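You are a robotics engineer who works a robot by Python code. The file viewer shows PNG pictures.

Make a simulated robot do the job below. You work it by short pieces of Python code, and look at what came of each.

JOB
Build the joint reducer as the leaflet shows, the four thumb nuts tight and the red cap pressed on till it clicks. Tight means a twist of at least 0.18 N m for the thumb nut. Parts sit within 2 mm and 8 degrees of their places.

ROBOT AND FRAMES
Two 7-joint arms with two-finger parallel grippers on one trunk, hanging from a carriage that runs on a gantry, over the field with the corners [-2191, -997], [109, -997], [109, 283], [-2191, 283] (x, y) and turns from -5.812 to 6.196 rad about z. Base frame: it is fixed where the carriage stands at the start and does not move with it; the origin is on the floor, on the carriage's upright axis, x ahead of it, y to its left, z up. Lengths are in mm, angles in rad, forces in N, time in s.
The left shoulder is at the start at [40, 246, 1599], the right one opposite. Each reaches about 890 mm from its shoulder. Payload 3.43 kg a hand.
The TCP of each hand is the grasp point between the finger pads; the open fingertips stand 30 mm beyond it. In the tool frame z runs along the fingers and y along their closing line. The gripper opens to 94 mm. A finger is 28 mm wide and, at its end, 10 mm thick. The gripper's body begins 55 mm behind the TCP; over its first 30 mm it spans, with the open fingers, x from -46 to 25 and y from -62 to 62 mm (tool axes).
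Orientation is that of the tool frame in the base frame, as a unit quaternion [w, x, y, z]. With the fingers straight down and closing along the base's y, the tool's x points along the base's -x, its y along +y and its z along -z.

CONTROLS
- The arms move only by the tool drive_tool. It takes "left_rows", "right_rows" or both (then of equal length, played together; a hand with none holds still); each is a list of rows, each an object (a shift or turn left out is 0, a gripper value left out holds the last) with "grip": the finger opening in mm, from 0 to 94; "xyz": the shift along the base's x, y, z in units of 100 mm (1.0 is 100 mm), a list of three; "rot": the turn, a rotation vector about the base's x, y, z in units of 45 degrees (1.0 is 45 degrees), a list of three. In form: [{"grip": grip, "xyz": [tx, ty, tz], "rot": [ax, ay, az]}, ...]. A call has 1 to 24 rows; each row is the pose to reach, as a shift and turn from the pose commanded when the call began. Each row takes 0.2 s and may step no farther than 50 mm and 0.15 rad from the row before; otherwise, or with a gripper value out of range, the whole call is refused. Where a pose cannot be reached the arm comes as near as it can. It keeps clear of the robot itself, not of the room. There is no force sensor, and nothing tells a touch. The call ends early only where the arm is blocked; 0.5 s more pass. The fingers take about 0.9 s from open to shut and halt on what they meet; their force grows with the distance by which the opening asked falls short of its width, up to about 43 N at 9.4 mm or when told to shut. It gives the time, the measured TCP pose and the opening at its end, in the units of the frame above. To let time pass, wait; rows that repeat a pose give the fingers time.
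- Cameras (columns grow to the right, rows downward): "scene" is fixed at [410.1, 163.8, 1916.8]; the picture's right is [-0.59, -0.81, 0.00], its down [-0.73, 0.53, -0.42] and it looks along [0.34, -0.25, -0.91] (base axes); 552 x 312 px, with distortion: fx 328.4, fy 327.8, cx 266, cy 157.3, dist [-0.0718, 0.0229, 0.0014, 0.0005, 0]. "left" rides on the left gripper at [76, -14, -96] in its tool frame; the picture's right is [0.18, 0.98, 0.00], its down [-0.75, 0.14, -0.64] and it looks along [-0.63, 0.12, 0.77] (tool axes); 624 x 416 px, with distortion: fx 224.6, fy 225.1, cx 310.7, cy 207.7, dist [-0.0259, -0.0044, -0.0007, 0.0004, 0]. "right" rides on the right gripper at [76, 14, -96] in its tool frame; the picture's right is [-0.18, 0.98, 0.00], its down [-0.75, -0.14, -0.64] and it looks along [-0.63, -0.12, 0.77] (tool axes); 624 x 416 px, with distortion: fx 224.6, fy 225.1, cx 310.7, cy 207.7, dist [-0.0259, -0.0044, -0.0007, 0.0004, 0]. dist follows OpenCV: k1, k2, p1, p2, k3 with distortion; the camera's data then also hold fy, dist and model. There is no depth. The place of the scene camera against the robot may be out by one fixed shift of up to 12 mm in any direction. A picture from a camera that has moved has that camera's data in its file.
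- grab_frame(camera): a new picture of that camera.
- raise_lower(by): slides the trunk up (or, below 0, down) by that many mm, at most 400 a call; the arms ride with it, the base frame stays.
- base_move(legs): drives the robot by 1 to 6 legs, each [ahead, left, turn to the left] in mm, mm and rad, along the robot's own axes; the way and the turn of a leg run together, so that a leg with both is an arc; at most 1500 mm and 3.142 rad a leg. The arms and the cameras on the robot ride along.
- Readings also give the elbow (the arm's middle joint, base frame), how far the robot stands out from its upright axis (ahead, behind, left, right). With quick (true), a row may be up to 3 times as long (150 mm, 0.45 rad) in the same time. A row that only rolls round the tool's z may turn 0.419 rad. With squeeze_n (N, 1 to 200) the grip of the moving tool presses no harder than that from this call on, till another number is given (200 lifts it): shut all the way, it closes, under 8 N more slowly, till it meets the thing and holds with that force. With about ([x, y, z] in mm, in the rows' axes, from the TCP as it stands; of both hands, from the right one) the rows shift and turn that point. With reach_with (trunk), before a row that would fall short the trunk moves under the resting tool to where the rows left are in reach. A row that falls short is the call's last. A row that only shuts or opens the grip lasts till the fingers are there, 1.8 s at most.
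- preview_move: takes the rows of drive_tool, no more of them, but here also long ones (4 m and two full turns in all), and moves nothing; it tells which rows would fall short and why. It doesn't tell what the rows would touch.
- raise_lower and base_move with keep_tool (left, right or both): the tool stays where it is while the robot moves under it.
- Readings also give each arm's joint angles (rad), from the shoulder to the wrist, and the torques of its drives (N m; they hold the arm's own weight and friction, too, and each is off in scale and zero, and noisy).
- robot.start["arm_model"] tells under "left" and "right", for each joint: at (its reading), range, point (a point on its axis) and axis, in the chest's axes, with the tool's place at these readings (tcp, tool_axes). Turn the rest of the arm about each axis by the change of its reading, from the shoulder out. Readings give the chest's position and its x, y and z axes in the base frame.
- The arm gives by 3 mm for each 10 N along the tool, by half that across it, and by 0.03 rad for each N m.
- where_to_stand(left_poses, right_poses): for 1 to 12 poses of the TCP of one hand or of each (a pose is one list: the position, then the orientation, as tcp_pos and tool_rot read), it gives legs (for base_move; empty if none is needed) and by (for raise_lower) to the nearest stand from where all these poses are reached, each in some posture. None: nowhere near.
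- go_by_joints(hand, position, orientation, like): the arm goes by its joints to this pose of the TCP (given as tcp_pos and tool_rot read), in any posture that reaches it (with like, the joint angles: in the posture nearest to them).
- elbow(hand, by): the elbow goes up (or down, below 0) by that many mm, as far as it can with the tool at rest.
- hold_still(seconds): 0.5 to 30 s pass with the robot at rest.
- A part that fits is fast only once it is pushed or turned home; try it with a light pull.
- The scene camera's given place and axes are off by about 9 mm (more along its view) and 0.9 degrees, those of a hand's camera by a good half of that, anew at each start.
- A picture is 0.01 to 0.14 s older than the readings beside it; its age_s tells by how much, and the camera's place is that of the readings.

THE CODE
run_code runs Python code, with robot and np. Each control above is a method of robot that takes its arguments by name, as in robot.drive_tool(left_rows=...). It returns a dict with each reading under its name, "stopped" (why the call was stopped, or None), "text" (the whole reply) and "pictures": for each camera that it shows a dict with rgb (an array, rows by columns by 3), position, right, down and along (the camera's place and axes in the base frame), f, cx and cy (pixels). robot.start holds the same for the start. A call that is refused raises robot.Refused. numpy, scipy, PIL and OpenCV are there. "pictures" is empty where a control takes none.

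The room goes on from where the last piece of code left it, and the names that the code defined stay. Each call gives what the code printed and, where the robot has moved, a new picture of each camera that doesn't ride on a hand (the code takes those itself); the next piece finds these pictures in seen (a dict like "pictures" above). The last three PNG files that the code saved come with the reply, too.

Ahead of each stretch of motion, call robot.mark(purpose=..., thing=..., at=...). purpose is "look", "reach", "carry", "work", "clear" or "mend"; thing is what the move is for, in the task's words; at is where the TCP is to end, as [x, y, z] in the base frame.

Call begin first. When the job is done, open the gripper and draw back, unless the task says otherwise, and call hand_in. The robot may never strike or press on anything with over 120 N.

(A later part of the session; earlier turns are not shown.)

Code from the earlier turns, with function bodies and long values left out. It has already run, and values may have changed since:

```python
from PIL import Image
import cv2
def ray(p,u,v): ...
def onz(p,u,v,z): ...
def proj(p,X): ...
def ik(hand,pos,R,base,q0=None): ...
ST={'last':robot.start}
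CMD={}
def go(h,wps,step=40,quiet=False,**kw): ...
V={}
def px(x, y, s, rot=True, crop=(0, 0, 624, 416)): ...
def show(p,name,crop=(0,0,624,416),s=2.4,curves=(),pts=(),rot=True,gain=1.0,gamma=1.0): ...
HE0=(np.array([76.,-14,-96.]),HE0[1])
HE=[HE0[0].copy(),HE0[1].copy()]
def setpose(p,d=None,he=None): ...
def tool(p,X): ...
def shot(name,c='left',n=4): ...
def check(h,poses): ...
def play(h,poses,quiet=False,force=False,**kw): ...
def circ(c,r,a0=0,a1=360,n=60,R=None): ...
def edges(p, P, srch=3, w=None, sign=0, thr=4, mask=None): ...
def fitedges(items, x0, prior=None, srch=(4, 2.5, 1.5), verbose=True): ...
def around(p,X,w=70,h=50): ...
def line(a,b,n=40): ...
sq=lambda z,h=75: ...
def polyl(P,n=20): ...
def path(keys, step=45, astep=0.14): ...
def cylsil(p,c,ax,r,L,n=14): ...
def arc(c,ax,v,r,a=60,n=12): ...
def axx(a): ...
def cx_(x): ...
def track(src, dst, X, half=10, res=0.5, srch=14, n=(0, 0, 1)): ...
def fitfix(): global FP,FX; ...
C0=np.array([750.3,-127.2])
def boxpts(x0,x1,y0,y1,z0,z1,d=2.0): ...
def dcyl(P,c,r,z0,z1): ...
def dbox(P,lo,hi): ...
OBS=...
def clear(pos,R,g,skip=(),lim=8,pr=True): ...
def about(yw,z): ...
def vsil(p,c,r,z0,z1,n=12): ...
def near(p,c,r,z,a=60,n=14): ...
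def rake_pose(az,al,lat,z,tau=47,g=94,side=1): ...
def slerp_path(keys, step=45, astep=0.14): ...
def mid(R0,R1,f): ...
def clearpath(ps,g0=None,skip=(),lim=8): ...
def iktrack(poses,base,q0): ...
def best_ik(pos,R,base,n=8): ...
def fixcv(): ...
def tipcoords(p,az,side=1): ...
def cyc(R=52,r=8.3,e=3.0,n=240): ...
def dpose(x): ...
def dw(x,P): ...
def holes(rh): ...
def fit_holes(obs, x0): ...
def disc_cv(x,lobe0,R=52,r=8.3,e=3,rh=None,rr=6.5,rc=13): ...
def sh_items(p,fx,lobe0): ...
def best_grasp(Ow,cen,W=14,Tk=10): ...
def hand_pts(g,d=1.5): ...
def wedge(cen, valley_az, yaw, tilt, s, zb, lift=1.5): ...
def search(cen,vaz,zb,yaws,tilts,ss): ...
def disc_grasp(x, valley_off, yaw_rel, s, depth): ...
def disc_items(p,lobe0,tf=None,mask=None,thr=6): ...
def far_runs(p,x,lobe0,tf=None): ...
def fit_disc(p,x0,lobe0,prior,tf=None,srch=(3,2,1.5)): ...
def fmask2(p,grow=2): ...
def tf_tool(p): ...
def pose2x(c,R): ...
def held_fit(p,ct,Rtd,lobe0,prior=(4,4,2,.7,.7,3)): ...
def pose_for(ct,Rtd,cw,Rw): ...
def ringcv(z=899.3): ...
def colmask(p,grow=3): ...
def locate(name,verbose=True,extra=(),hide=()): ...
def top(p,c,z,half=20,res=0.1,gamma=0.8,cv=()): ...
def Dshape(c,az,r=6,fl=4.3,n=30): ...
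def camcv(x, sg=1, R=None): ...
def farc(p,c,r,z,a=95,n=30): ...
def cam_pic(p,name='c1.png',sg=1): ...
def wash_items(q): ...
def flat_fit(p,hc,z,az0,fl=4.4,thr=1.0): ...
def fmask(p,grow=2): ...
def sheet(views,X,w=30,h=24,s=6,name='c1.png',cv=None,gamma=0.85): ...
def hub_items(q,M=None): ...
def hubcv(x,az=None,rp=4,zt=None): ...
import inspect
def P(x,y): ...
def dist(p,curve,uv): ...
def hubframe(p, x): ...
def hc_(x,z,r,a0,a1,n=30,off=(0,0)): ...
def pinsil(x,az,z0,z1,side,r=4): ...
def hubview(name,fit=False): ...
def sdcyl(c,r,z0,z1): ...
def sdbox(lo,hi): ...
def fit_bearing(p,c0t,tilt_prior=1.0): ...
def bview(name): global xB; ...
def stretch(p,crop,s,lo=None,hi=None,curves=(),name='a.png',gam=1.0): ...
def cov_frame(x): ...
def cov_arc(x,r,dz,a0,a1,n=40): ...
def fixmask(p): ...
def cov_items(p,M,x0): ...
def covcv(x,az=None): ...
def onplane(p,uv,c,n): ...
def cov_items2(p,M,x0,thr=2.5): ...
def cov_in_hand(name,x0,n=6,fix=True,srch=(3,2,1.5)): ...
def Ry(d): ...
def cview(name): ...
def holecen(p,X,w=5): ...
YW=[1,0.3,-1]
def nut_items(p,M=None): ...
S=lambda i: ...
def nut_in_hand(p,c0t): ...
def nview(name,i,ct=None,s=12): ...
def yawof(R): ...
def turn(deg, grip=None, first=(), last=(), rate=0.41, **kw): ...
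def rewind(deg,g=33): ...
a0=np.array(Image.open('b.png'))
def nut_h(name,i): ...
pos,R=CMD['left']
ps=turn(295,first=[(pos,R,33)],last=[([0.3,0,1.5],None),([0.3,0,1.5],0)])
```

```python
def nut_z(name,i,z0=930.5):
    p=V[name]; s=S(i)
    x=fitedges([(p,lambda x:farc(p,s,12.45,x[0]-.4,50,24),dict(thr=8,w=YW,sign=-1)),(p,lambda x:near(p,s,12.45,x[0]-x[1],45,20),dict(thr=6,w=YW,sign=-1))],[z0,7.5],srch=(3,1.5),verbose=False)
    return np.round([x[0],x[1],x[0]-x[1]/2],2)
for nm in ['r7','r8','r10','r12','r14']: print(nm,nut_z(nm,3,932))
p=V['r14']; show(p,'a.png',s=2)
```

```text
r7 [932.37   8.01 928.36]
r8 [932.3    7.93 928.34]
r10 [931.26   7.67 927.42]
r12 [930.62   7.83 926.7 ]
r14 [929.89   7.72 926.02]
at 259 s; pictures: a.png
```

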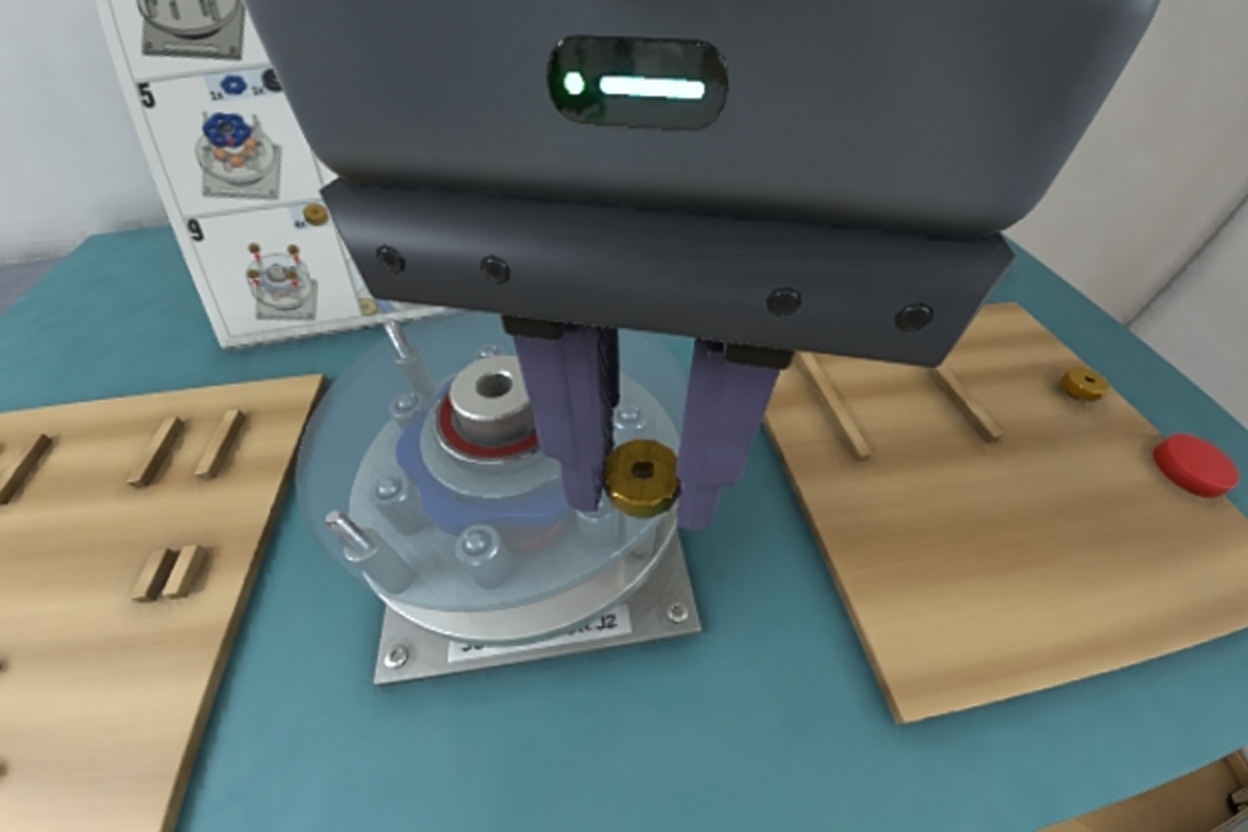

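```python
play('left',turn(-295,first=[(CMD['left'][0]+[0,0,-0.7],CMD['left'][1],None)]))
print(ST['last']['left_joint torques'],ST['last']['left_finger_gap'])
p=shot('r15',n=2)
if abs(ST['last']['left_joint torques'][6]+0.05)<0.12:
    rewind(295)
    p=nview('r16',3); print(nut_z('r16',3,929))
```

```text
t 262.2 tcp [702.1, -175.7, 948.2] err [-0.9  0.7 -2. ] roterr [0.32 0.13 0.03] gap 24.9 q [-0.36  1.96 -1.72  1.98  0.5   0.01 -2.39] chest [104.6, -224.2, 1372.1] stopped None
[-2.77, 17.06, -3.11, -0.71, 1.13, 0.01, -0.06] 24.9
t 266.8 tcp [702.2, -176.3, 949.6] err [-0.8  0.1 -0.6] roterr [ 0.09 -0.13  0.08] gap 24.9 q [ 0.44  2.1  -2.13  2.    0.05  0.05  2.55] chest [104.2, -224.6, 1370.1] stopped None
locate r16 [ 0.18 -0.83 -1.24] n [72, 34] med 0.13 true tcp [ 701.99 -176.46  948.58] cmd err [-1.05 -0.1  -1.62]
nut top [ 701.81 -176.17  927.28] bottom-stud [  0.4   -0.08 -13.32] q7 2.553 tq -0.04
[928.94   7.71 925.08]
at 267 s; pictures: scene, b.png
```

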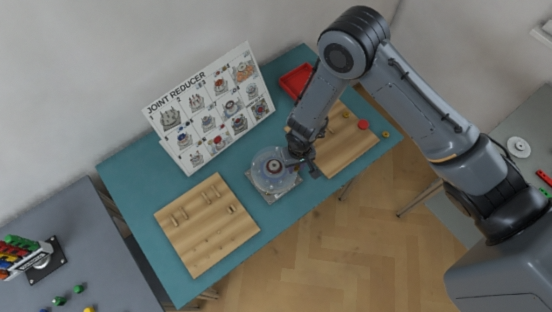

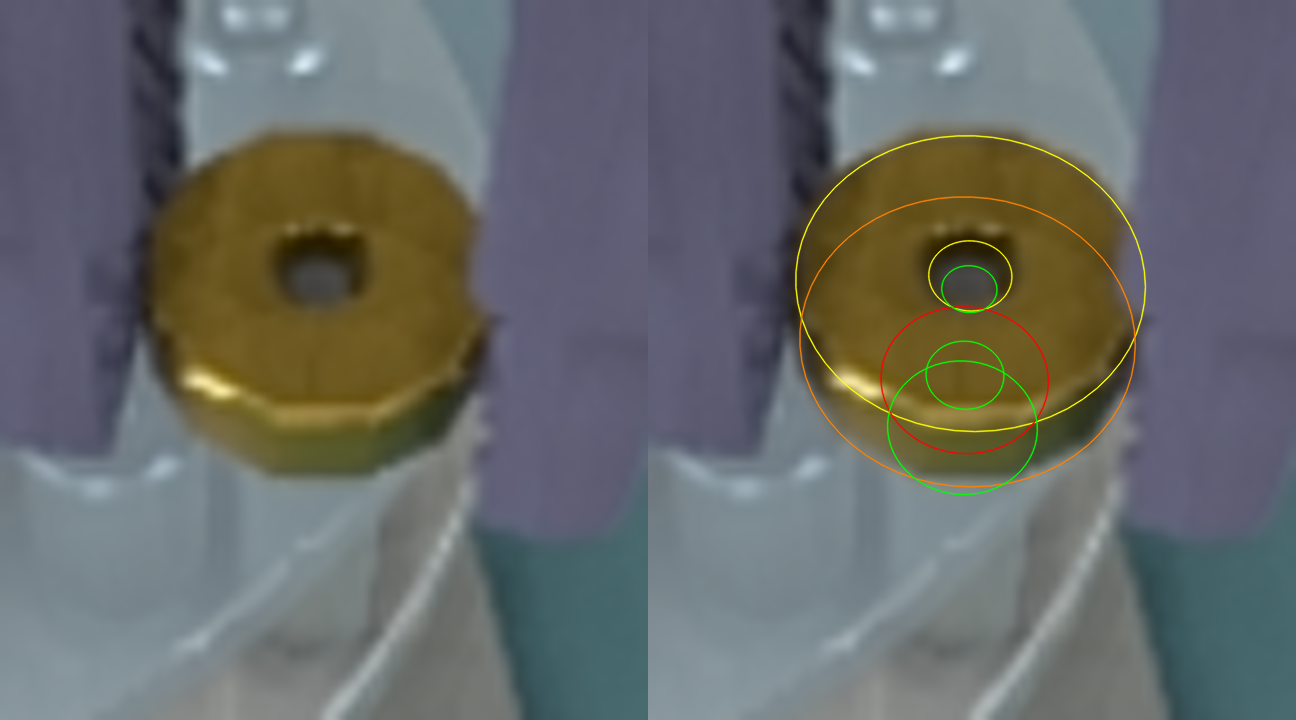

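```python
def tq(): return ST['last']['left_joint torques'][6]
for k in range(3):
    play('left',turn(-295/3),quiet=False)
    print(k,ST['last']['left_joint torques'],ST['last']['left_finger_gap'])
    if abs(tq()+0.05)>0.15: break
p=nview('r17',3)
```

```text
t 268.3 tcp [700.0, -175.9, 948.5] err [-3.   0.5 -1.7] roterr [-0.12  0.2  -0.17] gap 24.9 q [ 0.13  2.02 -2.    1.99  0.26  0.04  0.93] chest [103.8, -224.7, 1370.1] stopped None
0 [-6.5, 17.78, -3.8, -4.67, -0.38, -0.58, -0.12] 24.9
t 269.6 tcp [700.8, -174.6, 948.4] err [-2.2  1.8 -1.8] roterr [0.14 0.07 0.2 ] gap 25.0 q [-0.12  1.98 -1.87  1.99  0.39  0.02 -0.72] chest [104.6, -223.6, 1370.3] stopped None
1 [-4.13, 18.86, -2.39, -3.39, 1.26, -0.58, -0.07] 25.0
t 271.1 tcp [701.5, -176.8, 948.9] err [-1.5 -0.4 -1.3] roterr [-0.13  0.32  0.03] gap 25.1 q [-0.36  1.96 -1.72  1.98  0.51  0.01 -2.39] chest [104.8, -224.1, 1370.3] stopped None
2 [-4.18, 16.72, -4.89, -3.21, 0.24, -0.42, -0.18] 25.1
locate r17 [-0.45 -0.03 -0.72] n [39, 38] med 0.16 true tcp [ 700.56 -176.28  948.83] cmd err [-2.48  0.08 -1.37]
nut top [ 700.12 -176.43  927.54] bottom-stud [ -1.4   -0.41 -13.06] q7 -2.386 tq -0.18
at 271 s; pictures: scene, b.png
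```

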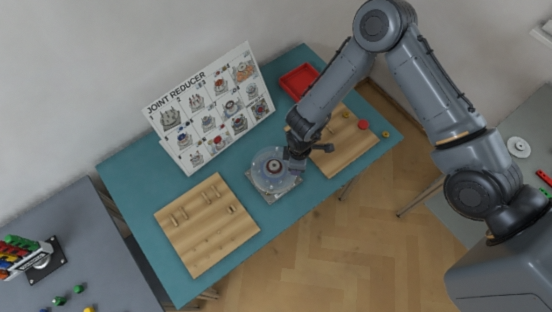

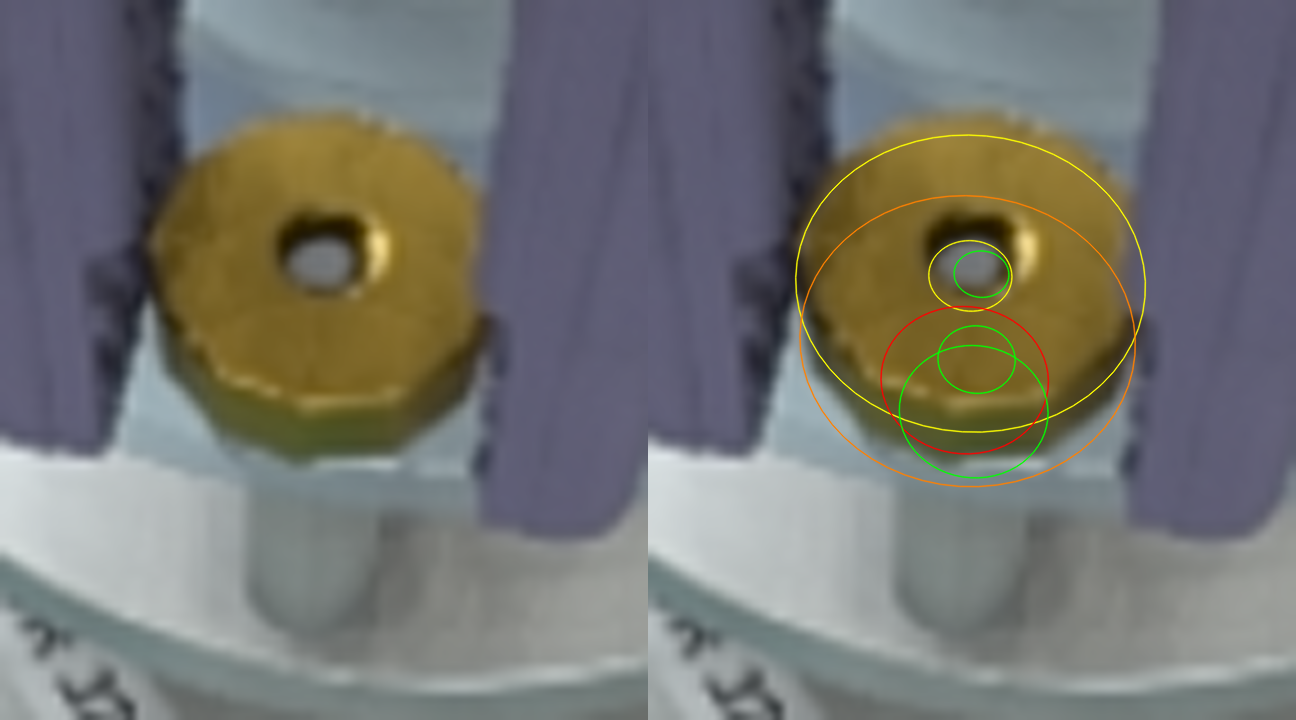

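```python
def tqs(n=6):
    o=[]
    for i in range(n):
        r=robot.grab_frame(camera='left')
        if 'left_joint torques' in r: o.append(r['left_joint torques'][6])
    return o
print(tqs())
play('left',turn(-15,rate=0.14))
print(ST['last']['left_joint torques'],ST['last']['left_finger_gap'],tqs())
p=nview('r18',3)
```

```text
[]
t 271.9 tcp [701.2, -176.9, 949.1] err [-1.8 -0.5 -1.1] roterr [-0.12  0.44  0.49] gap 24.7 q [-0.4   1.96 -1.7   1.98  0.52  0.01 -2.63] chest [104.6, -223.9, 1370.3] stopped None
[-2.9, 17.22, -4.22, -4.16, 1.02, -0.57, -0.23] 24.7 []
locate r18 [-0.89  0.95 -0.19] n [41, 41] med 0.11 true tcp [ 700.01 -175.85  948.9 ] cmd err [-3.02  0.51 -1.3 ]
nut top [ 699.52 -175.91  927.6 ] bottom-stud [ -2.02   0.12 -13.  ] q7 -2.632 tq -0.23
at 272 s; pictures: scene, b.png
```

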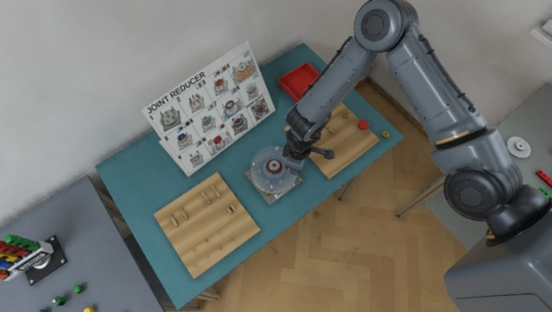

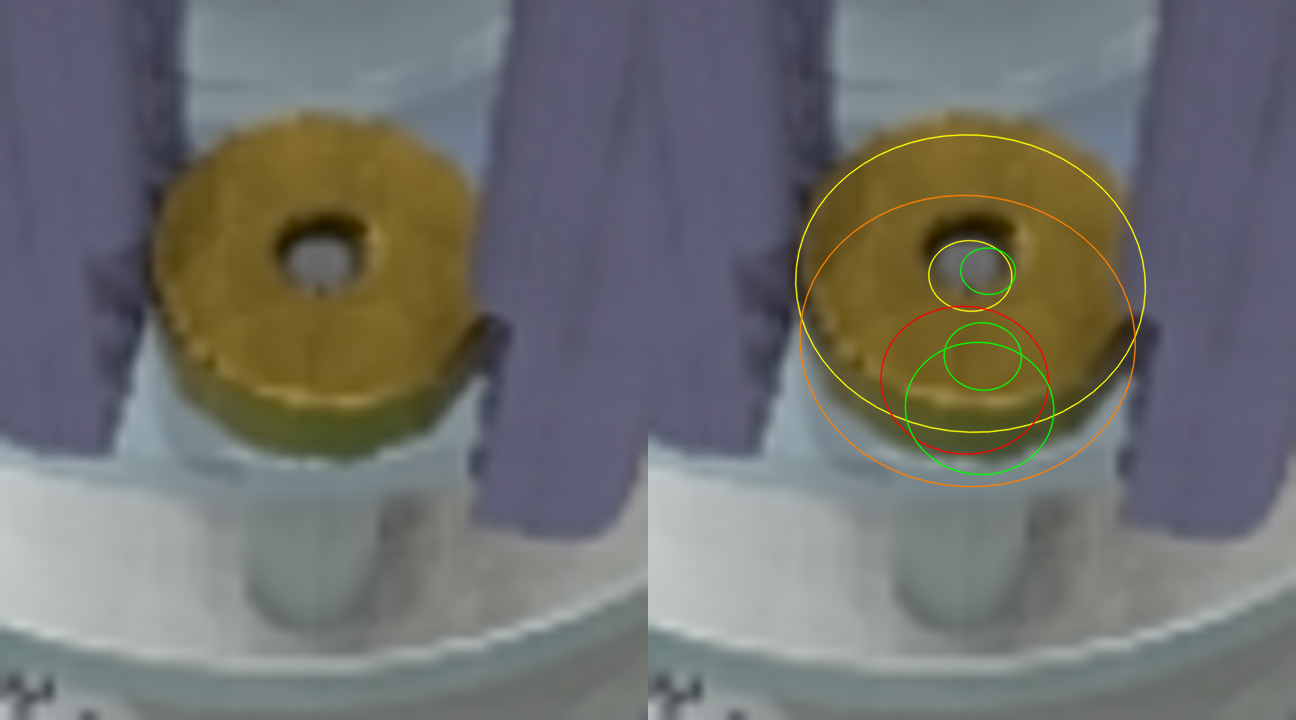

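```python
def nut_phase(name,i,zt=928.2):
    p=V[name]; s=S(i); out=[]
    for P,z in ((farc(p,s,12.5,zt-.4,55,70),zt-.4),(near(p,s,12.5,zt-7.7,55,70),zt-7.7)):
        idx,E,N=edges(p,P,3.5,w=YW,sign=-1,thr=6)
        X=np.array([onz(p,u,v,z) for u,v in E])[:,:2]-s; out.append(X)
    A=[];b=[]
    for k,X in enumerate(out):
        th=np.arctan2(X[:,1],X[:,0]); r=np.hypot(*X.T); B=np.zeros((len(r),6)); B[:,3*k:3*k+3]=np.c_[np.ones(len(r)),np.cos(th),np.sin(th)]
        A.append(np.c_[np.cos(12*th),np.sin(12*th),B]); b.append(r)
    x=np.linalg.lstsq(np.vstack(A),np.concatenate(b),rcond=None)[0]
    ph=np.degrees(np.arctan2(x[1],x[0]))/12%30
    return 'vertex az %.1f, in hand %.1f, amp %.2f'%(ph,(ph-yawof(p['Rt']))%30,np.hypot(x[0],x[1]))
for nm,z in [('r8',932.3),('r9',931.3),('r10',931.3),('r11',930.6),('r12',930.6),('r13',929.9),('r14',929.9),('r15',929),('r16',929),('r17',928.2),('r18',928.2)]:
    try: print(nm,round(yawof(V[nm]['Rt']),1),nut_phase(nm,3,z))
    except Exception as e: print(nm,e)
pos,R=CMD['left']
play('left',turn(250,first=[(pos,R,33)],last=[([0,0,0],0)]),squeeze_n=200)
p=nview('r19',3); print(nut_z('r19',3,928),nut_phase('r19',3))
a0=np.array(Image.open('b.png'))
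play('left',turn(-40,rate=0.2))
print(ST['last']['left_joint torques'],ST['last']['left_finger_gap'])
p=nview('r20',3); print(nut_z('r20',3,928),nut_phase('r20',3))
Image.fromarray(a0).save('a.png')
```

```text
r8 -7.9 vertex az 13.6, in hand 21.6, amp 0.07
r9 30.3 vertex az 10.4, in hand 10.2, amp 0.15
r10 -19.8 vertex az 17.5, in hand 7.4, amp 0.23
r11 45.1 vertex az 11.6, in hand 26.5, amp 0.24
r12 -20.0 vertex az 13.7, in hand 3.7, amp 0.02
r13 45.3 vertex az 1.7, in hand 16.5, amp 0.13
r14 -19.6 vertex az 9.6, in hand 29.3, amp 0.12
r15 45.0 vertex az 16.0, in hand 1.0, amp 0.11
r16 -20.0 vertex az 10.9, in hand 0.8, amp 0.12
r17 45.0 vertex az 22.7, in hand 7.7, amp 0.04
r18 30.5 vertex az 1.9, in hand 1.4, amp 0.02
t 275.6 tcp [700.8, -177.5, 949.3] err [-2.2 -1.1 -0.9] roterr [ 0.18 -0.15  0.14] gap 24.4 q [ 0.25  2.05 -2.05  2.    0.18  0.05  1.57] chest [104.1, -224.7, 1368.8] stopped None
locate r19 [ 0.56  0.2  -0.7 ] n [97, 0] med 0.11 true tcp [ 701.37 -176.72  948.52] cmd err [-1.67 -0.36 -1.68]
nut top [ 701.5  -176.34  927.23] bottom-stud [  0.08  -0.24 -13.37] q7 1.569 tq -0.09
[928.47   8.35 924.29] vertex az 15.5, in hand 5.3, amp 0.18
t 276.8 tcp [700.2, -176.3, 948.3] err [-2.8  0.1 -1.9] roterr [-0.16  0.04  0.36] gap 24.6 q [ 0.13  2.03 -2.    1.99  0.26  0.04  0.91] chest [104.1, -224.6, 1368.8] stopped None
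[-6.13, 17.23, -2.57, -2.99, 0.35, -0.34, -0.22] 24.6
locate r20 [-0.96  1.98  0.32] n [91, 0] med 0.09 true tcp [ 700.26 -173.12  949.01] cmd err [-2.78  3.24 -1.19]
nut top [ 700.52 -172.98  927.71] bottom-stud [ -0.93   3.05 -12.89] q7 0.906 tq -0.22
[927.28   7.07 923.74] vertex az 11.1, in hand 10.7, amp 0.08
at 277 s; pictures: scene, b.png, a.png
```

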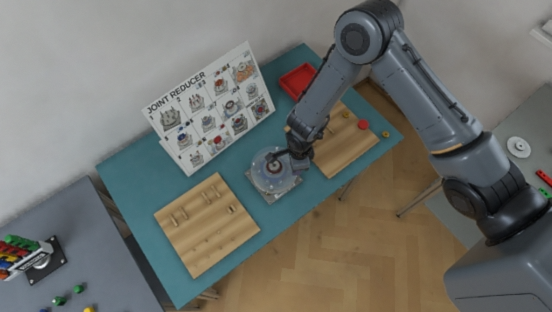

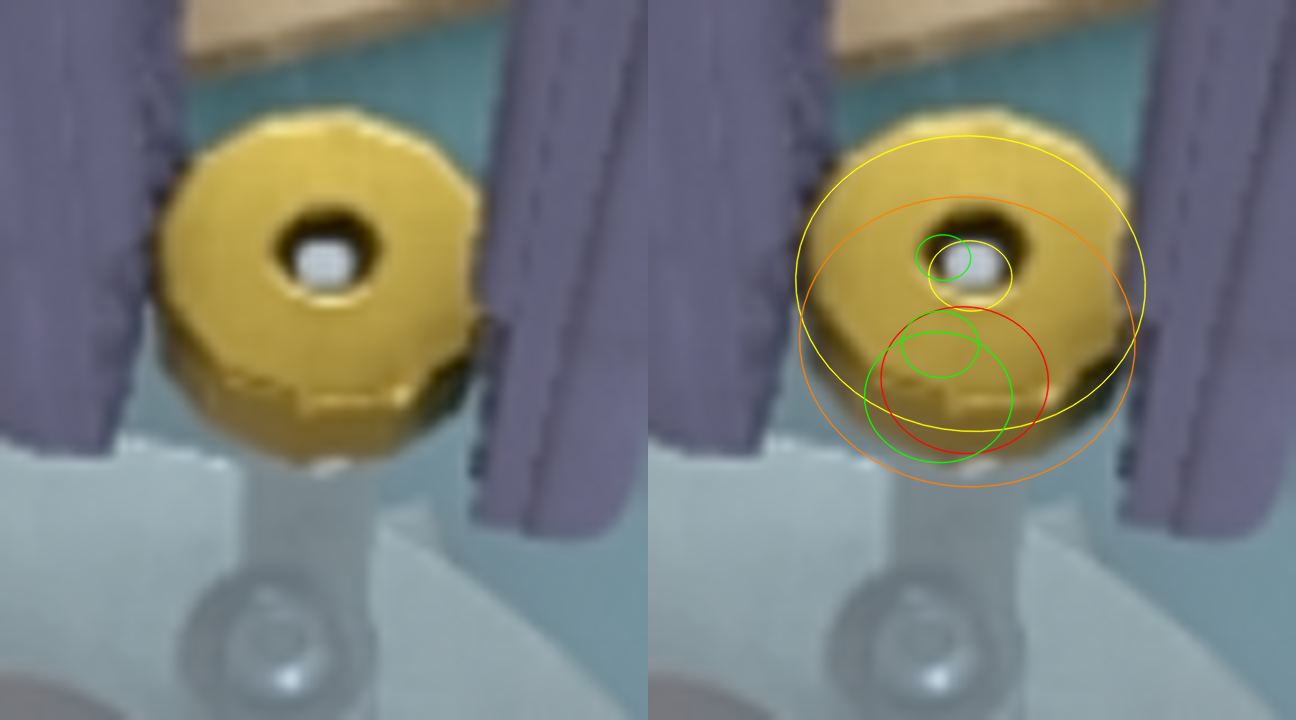

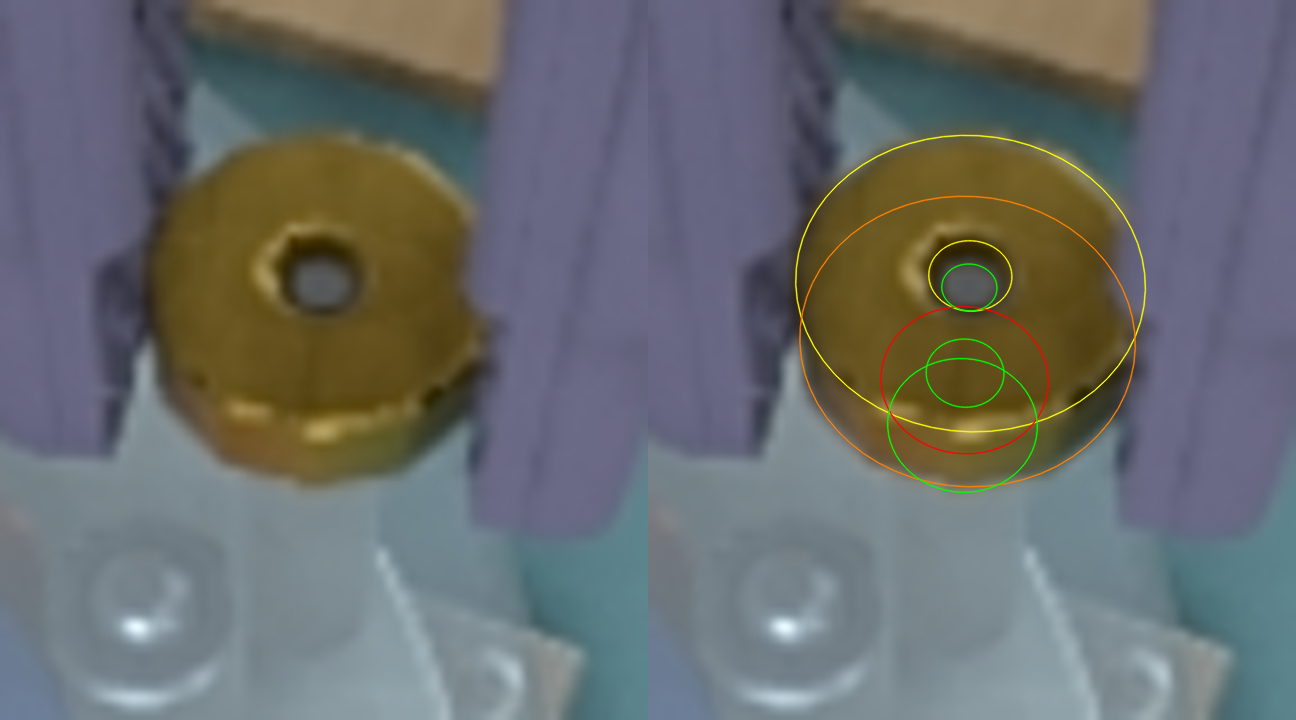

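```python
for nm,f in (('r19','a.png'),('r20','b.png')):
    p=V[nm]; d=p['d'].copy(); setpose(p,np.zeros(6))
    show(p,f,s=2.2,curves=fixcv()+[(np.array([[622,-273,827.5],[888,-273,827.5]]),(0,255,255))]); setpose(p)
```

```text
at 277 s; pictures: a.png, b.png
```

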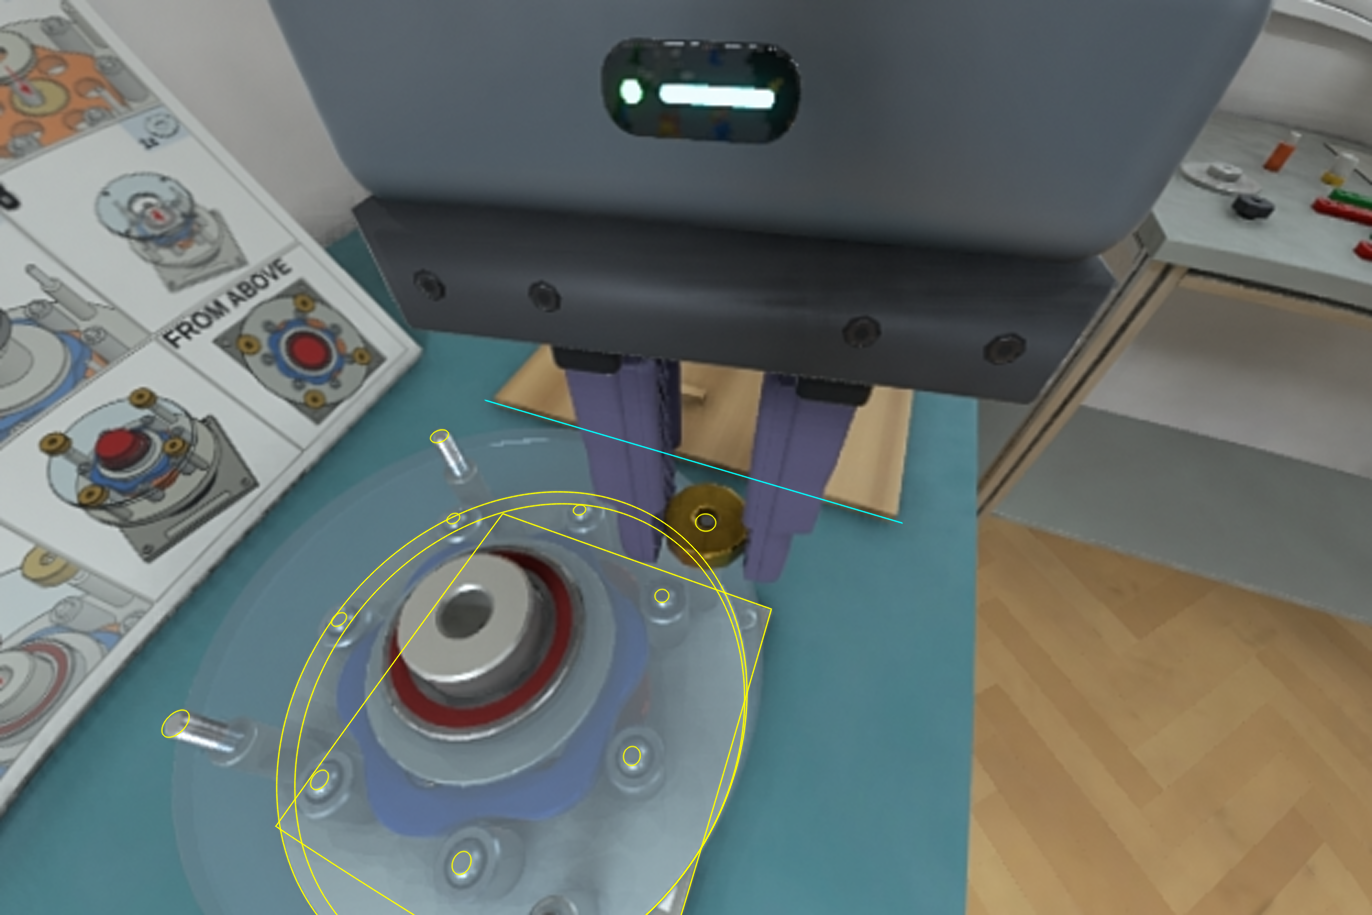

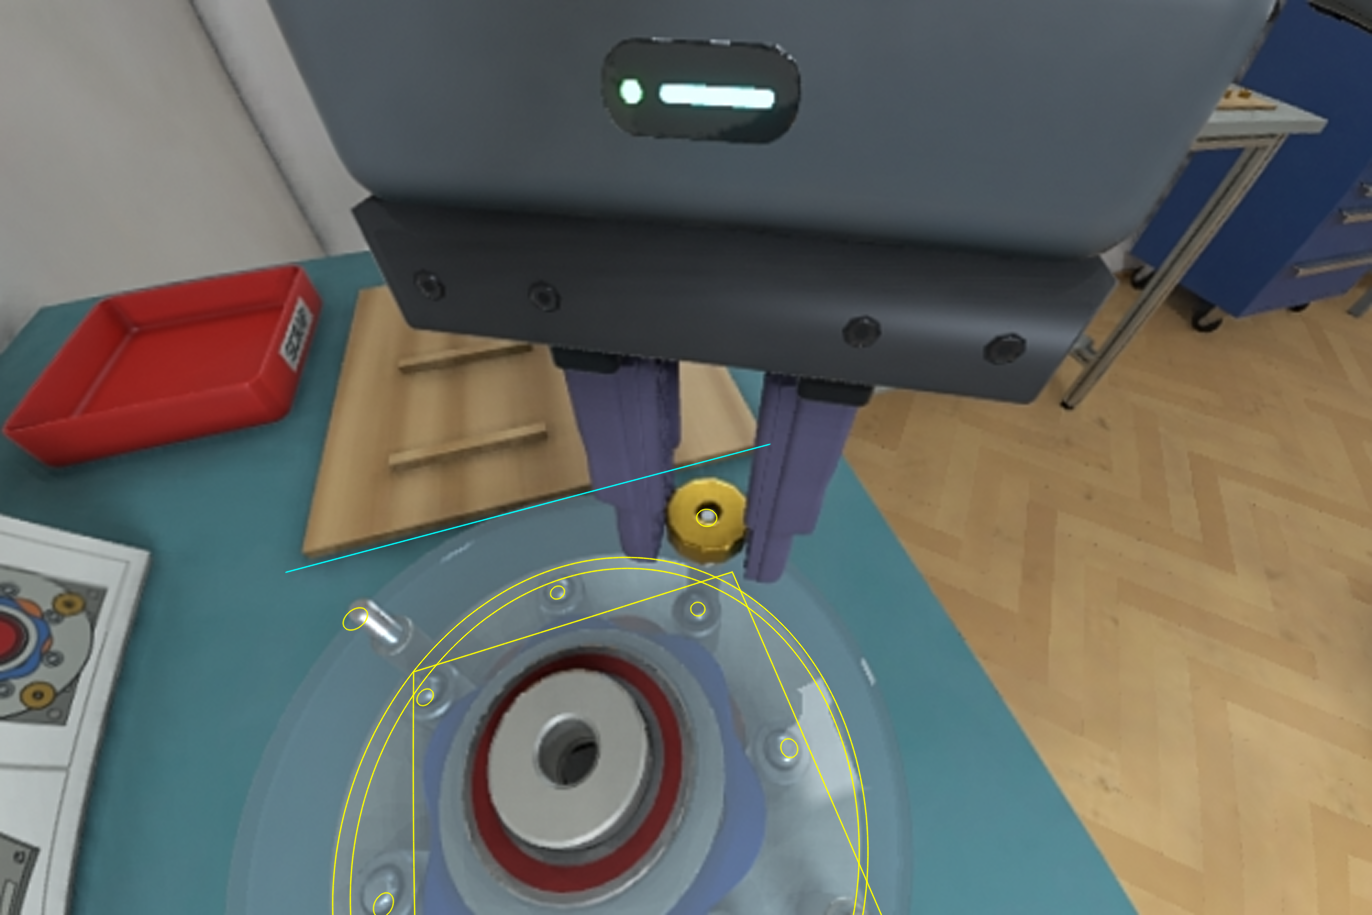

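```python
def bp(nm,x,y,z,s=2.2,raw=True):
    p=V[nm]
    if raw: setpose(p,np.zeros(6))
    X=onz(p,*px(x,y,s),z); setpose(p); return np.round(X,1)
print('board corner',bp('r19',494,400,827.5),bp('r20',303,553,827.5))
print('stud s0',bp('r19',440,436,926.1),bp('r20',364,609,926.1))
print('leaflet corner',bp('r19',421,351,830),bp('r20',149,552,830))
print('bore',bp('r19',466,611,927.8),bp('r20',567,750,927.8))
for nm in ('r19','r20'):
    p=V[nm]; print(nm,yawof(p['R']),yawof(p['Rc0'].T@HE0[1]),yawof(p['cmd'][1]))
```

```text
board corner [ 881.9 -275.   827.5] [ 880.8 -281.9  827.5]
stud s0 [ 798.7 -176.1  926.1] [ 797.  -178.   926.1]
leaflet corner [ 960.2 -297.3  830. ] [ 959.4 -306.6  830. ]
bore [ 750.1 -127.1  927.8] [ 751.3 -128.2  927.8]
r19 -79.86028348139746 -79.7260106629899 -79.99999999999996
r20 -119.6438068593159 -119.57630425400443 -119.99999999999997
at 277 s; pictures: none, as the robot has not moved
```

```python
from scipy.ndimage import map_coordinates
def rays(p,uv):
    K=np.array([[p['f'],0,p['cx']],[0,p.get('fy',p['f']),p['cy']],[0,0,1.]])
    n=cv2.undistortPoints(np.array(uv,float).reshape(-1,1,2),K,np.array(p['dist'],float)).reshape(-1,2)
    d=np.c_[n,np.ones(len(n))]; return d/np.linalg.norm(d,axis=1,keepdims=True)
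def relrot(a,b):
    # turn about the vertical of view b against view a, from features; views share the tool axis
    A,B=V[a],V[b]; g=lambda p:cv2.cvtColor(np.clip(p['rgb'],0,255).astype(np.uint8),cv2.COLOR_RGB2GRAY)
    ga,gb=g(A),g(B); M=cv2.erode(fmask(A,6),np.ones((9,9),np.uint8))
    pts=cv2.goodFeaturesToTrack(ga,300,0.01,6,mask=M).reshape(-1,2)
    Ra=HE[1]@A['Rm'].T; Rb=HE[1]@B['Rm'].T
    q,st,er=cv2.calcOpticalFlowPyrLK(ga,gb,pts.astype(np.float32),None,winSize=(15,15),maxLevel=3); k=st.ravel()>0
    da=rays(A,pts[k])@Ra; db=rays(B,q[k])@Rb
    far=da[:,2]>-0.55
    d=(np.degrees(np.arctan2(da[:,1],da[:,0])-np.arctan2(db[:,1],db[:,0]))+180)%360-180
    return round(float(np.median(d[far])),2),int(far.sum()),np.round(np.percentile(d[far],[25,75]),2)
for a,b in [('r10','r12'),('r10','r14'),('r10','r16'),('r11','r13'),('r11','r15'),('r11','r17'),('r9','r18'),('r5','r8')]:
    print(a,b,relrot(a,b))
show(V['r17'],'a.png',s=2)
```

```text
r10 r12 (0.05, 101, array([0.03, 0.07]))
r10 r14 (-0.18, 102, array([-0.18, -0.17]))
r10 r16 (-0.11, 102, array([-0.12, -0.1 ]))
r11 r13 (-0.92, 195, array([-1.07, -0.89]))
r11 r15 (-0.32, 199, array([-0.44, -0.3 ]))
r11 r17 (-0.63, 190, array([-0.78, -0.61]))
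r9 r18 (-0.36, 172, array([-0.41, -0.33]))
r5 r8 (-0.19, 51, array([-0.22,  0.  ]))
at 277 s; pictures: a.png
```

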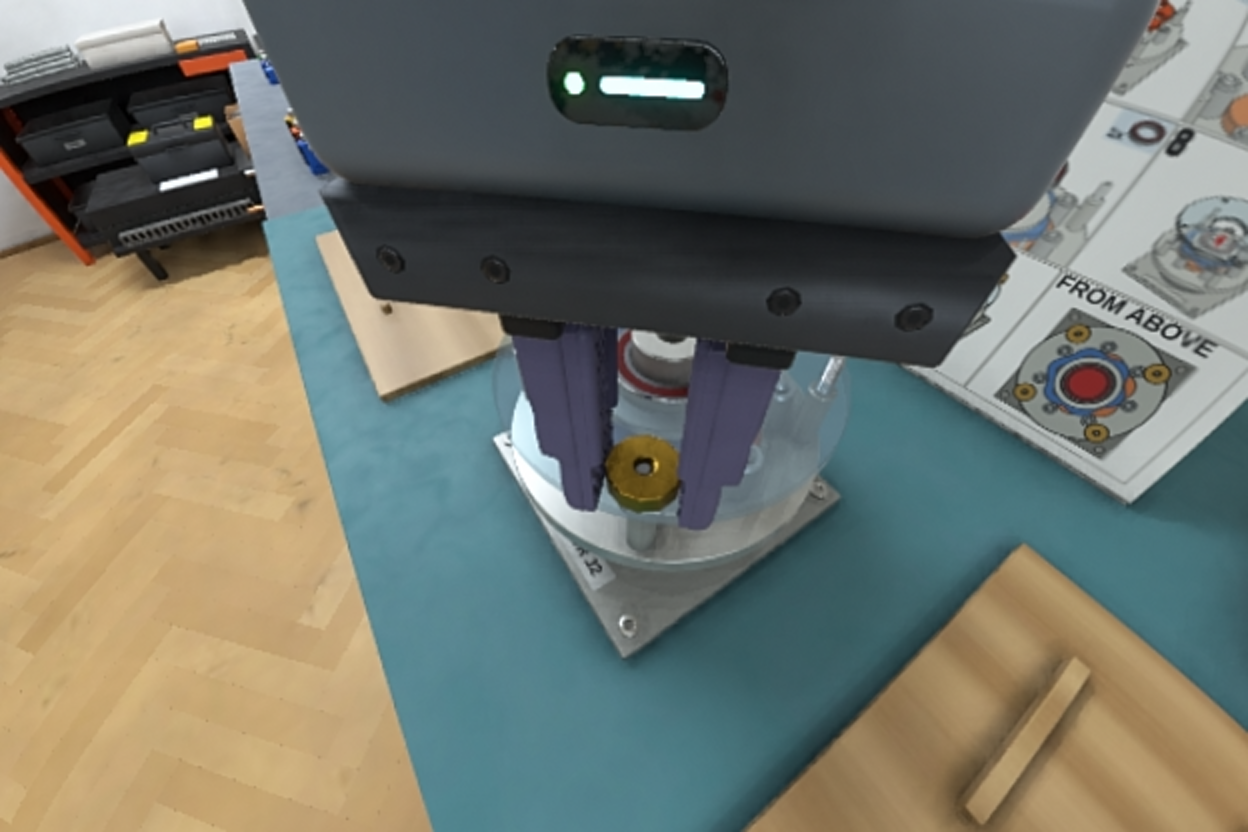

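```python
for k in range(3):
    p=shot('t%d'%k,n=1); print(p['age_s'],relrot('r20','t%d'%k))
r=robot.hold_still(seconds=0.5); print(r['left_joint torques'], r['left_joint angles'][6],r['left_finger_gap'])
p=shot('t3',n=2); print(p['age_s'],relrot('r20','t3'))
```

```text
0.133 (-0.01, 57, array([-0.04,  0.03]))
0.133 (0.0, 64, array([-0.01,  0.01]))
0.133 (-0.01, 61, array([-0.03,  0.01]))
[-6.23, 17.34, -2.35, -3.03, 0.31, -0.41, -0.11] 0.904 24.6
0.109 (-1.45, 61, array([-1.49, -1.39]))
at 277 s; pictures: scene
```

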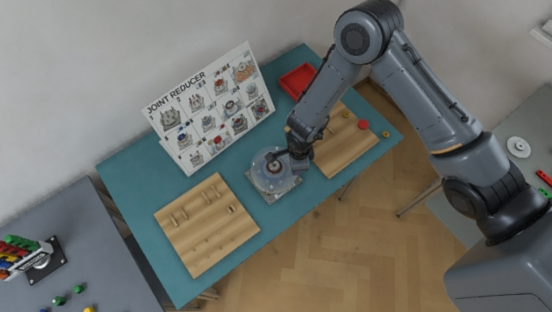

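```python
locate('t3')
play('left',turn(-45,rate=0.2))
print(ST['last']['left_joint torques'],ST['last']['left_finger_gap'])
go('left',[(CMD['left'][0],None,34)])
p=shot('r21'); locate('r21')
def nut_top(names,i,z=928.2,f='a.png'):
    ims=[]
    for nm in names:
        p=V[nm]; s=S(i); im=top(p,s,z,half=17,res=0.08,gamma=.8)
        for a in range(0,360,30):
            q=(np.array([17,17])-16.5*axx(a)[[1,0]])/0.08; q2=(np.array([17,17])-15*axx(a)[[1,0]])/0.08
            cv2.line(im,tuple(int(v) for v in q),tuple(int(v) for v in q2),(255,0,0),1,cv2.LINE_AA)
        ims.append(im)
    Image.fromarray(np.hstack(ims)).save(f)
nut_top(['r19','t3','r21'],3)
for nm in ['r19','t3','r21']: print(nm,nut_z(nm,3,928),nut_phase(nm,3))
```

```text
locate t3 [0.53 0.26 0.49] n [104, 0] med 0.08 true tcp [ 701.77 -174.84  949.19] cmd err [-1.26  1.52 -1.01]
t 278.6 tcp [700.7, -176.3, 948.3] err [-2.3  0.1 -1.9] roterr [0.   0.   0.63] gap 23.8 q [ 0.    2.   -1.94  1.99  0.33  0.03  0.16] chest [104.3, -224.4, 1368.8] stopped None
[-4.93, 18.06, -1.65, -2.0, 0.79, -0.14, -0.33] 23.8
t 279.5 tcp [702.2, -177.8, 948.9] err [-0.8 -1.4 -1.3] roterr [ 0.01 -0.11  0.06] gap 34.2 q [ 0.    2.   -1.93  1.99  0.32  0.03  0.15] chest [104.4, -224.7, 1368.8] stopped None
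locate r21 [0.64 0.23 0.5 ] n [91, 0] med 0.08 true tcp [ 702.82 -176.44  949.11] cmd err [-0.22 -0.08 -1.09]
r19 [928.47   8.35 924.29] vertex az 15.5, in hand 5.3, amp 0.18
t3 [929.06   8.87 924.63] vertex az 3.6, in hand 3.3, amp 0.16
r21 [928.39   8.26 924.26] vertex az 3.2, in hand 18.1, amp 0.12
at 280 s; pictures: scene, a.png
```

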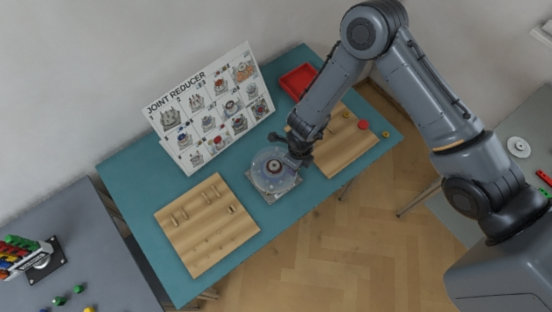

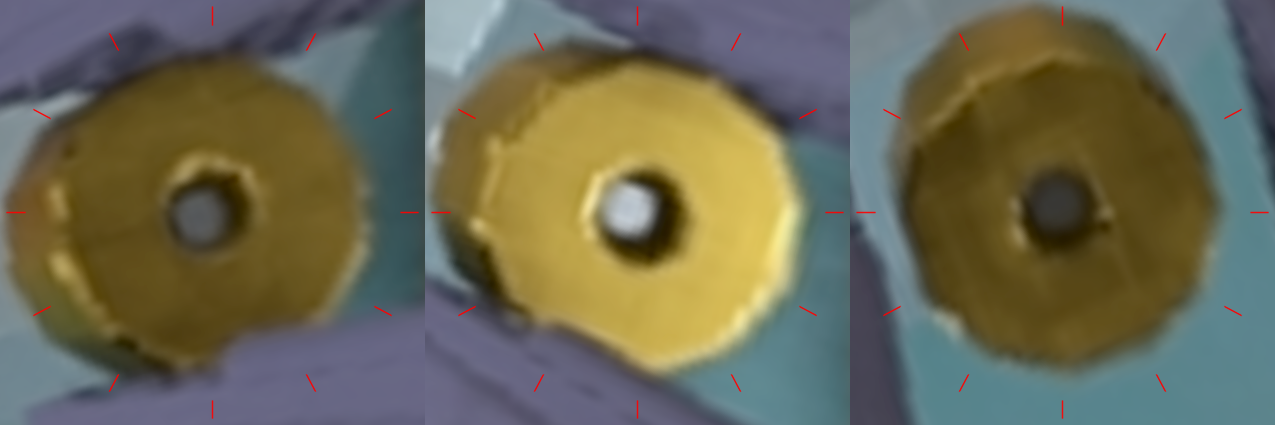

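```python
OBS.pop('nutA',None)
OBS['nut3']=sdcyl(S(3),13,914,928.5)
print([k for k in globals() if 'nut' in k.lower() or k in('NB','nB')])
NB=np.array([713,-77.5,841.5])
ims=[]
cand=[]
for nm,p in V.items():
    if p.get('cam')!='left': continue
    setpose(p); d=p['position']-NB
    if d@p['along']>-30: continue
    uv=proj(p,NB[None])[0]
    if not(10<uv[0]<614 and 10<uv[1]<406): continue
    # seen below the plate's rim?
    t=(863.7-NB[2])/d[2]; r=np.hypot(*((NB+t*d)[:2]-C0))
    if r>74: cand.append((round(np.linalg.norm(d)),nm,round(r)))
print(sorted(cand))
for _,nm,_ in sorted(cand)[:8]:
    p=V[nm]; ims.append(show(p,None,crop=around(p,NB,24,20),s=6.5,gamma=.6,curves=[circ(NB,12.6)]))
while len(ims)<8: ims.append(ims[0]*0)
Image.fromarray(np.vstack([np.hstack(ims[:4]),np.hstack(ims[4:])])).save('a.png')
for tau in (60,65,70,75):
    for lat in (-8,36):
        pos,R=rake_pose(105,52,lat,843,tau); print(tau,lat,end=' '); clear(pos,R,94,lim=12)
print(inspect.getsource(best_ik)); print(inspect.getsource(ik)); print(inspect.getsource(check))
```

```text
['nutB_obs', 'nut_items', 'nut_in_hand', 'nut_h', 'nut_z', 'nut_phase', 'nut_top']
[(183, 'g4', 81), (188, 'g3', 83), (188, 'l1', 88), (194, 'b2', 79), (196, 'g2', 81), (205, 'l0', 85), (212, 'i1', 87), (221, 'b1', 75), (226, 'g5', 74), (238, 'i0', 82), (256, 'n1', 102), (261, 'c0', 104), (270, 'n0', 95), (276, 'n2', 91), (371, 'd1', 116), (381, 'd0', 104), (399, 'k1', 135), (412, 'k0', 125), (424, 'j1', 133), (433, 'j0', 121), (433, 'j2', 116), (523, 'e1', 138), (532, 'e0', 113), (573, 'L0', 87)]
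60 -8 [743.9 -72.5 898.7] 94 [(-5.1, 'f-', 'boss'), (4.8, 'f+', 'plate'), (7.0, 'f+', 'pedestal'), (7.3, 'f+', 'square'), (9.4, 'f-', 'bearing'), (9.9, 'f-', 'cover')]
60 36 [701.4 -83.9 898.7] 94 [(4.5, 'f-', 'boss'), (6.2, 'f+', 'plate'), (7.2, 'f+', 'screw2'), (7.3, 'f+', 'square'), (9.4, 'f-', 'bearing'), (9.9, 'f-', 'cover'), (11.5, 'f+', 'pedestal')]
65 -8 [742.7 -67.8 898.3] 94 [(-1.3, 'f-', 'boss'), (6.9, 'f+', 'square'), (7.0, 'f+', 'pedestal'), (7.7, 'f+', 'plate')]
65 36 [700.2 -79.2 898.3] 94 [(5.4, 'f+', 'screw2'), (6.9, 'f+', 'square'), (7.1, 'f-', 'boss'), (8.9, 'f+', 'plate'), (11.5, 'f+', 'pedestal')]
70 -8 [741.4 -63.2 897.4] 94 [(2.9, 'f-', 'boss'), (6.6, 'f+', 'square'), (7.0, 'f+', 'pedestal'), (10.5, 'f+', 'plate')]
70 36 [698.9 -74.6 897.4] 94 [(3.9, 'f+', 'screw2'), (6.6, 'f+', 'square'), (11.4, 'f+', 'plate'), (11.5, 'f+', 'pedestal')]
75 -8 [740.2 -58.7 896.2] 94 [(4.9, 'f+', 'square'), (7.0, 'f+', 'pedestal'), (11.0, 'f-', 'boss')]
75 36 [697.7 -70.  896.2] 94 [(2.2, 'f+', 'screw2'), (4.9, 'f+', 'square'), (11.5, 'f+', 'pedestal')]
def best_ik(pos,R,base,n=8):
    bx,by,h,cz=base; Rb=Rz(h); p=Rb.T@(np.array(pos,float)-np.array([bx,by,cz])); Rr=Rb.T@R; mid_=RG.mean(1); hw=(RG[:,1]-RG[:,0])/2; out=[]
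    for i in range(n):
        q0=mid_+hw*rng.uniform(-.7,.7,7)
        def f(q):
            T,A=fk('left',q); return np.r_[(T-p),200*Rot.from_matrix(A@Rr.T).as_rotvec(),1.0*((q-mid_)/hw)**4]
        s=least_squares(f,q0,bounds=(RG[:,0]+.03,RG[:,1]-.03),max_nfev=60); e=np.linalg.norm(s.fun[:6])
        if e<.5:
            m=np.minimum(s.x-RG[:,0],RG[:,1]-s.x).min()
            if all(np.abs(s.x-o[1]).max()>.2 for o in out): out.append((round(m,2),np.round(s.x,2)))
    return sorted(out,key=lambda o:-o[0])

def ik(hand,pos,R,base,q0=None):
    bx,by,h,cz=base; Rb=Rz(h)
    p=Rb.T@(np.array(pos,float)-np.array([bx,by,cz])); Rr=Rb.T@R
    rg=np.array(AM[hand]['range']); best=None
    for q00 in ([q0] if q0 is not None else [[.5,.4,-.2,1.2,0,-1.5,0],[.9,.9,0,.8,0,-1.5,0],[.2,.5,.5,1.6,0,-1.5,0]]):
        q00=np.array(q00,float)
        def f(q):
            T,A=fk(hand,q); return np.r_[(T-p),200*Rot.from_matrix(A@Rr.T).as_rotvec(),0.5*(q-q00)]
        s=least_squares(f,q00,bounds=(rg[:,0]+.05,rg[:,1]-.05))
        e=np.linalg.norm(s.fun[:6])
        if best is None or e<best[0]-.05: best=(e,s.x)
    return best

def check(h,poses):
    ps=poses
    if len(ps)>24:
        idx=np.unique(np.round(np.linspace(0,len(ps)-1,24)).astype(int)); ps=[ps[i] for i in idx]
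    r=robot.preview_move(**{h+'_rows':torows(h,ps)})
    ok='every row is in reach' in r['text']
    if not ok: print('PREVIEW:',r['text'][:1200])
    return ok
at 280 s; pictures: a.png
```

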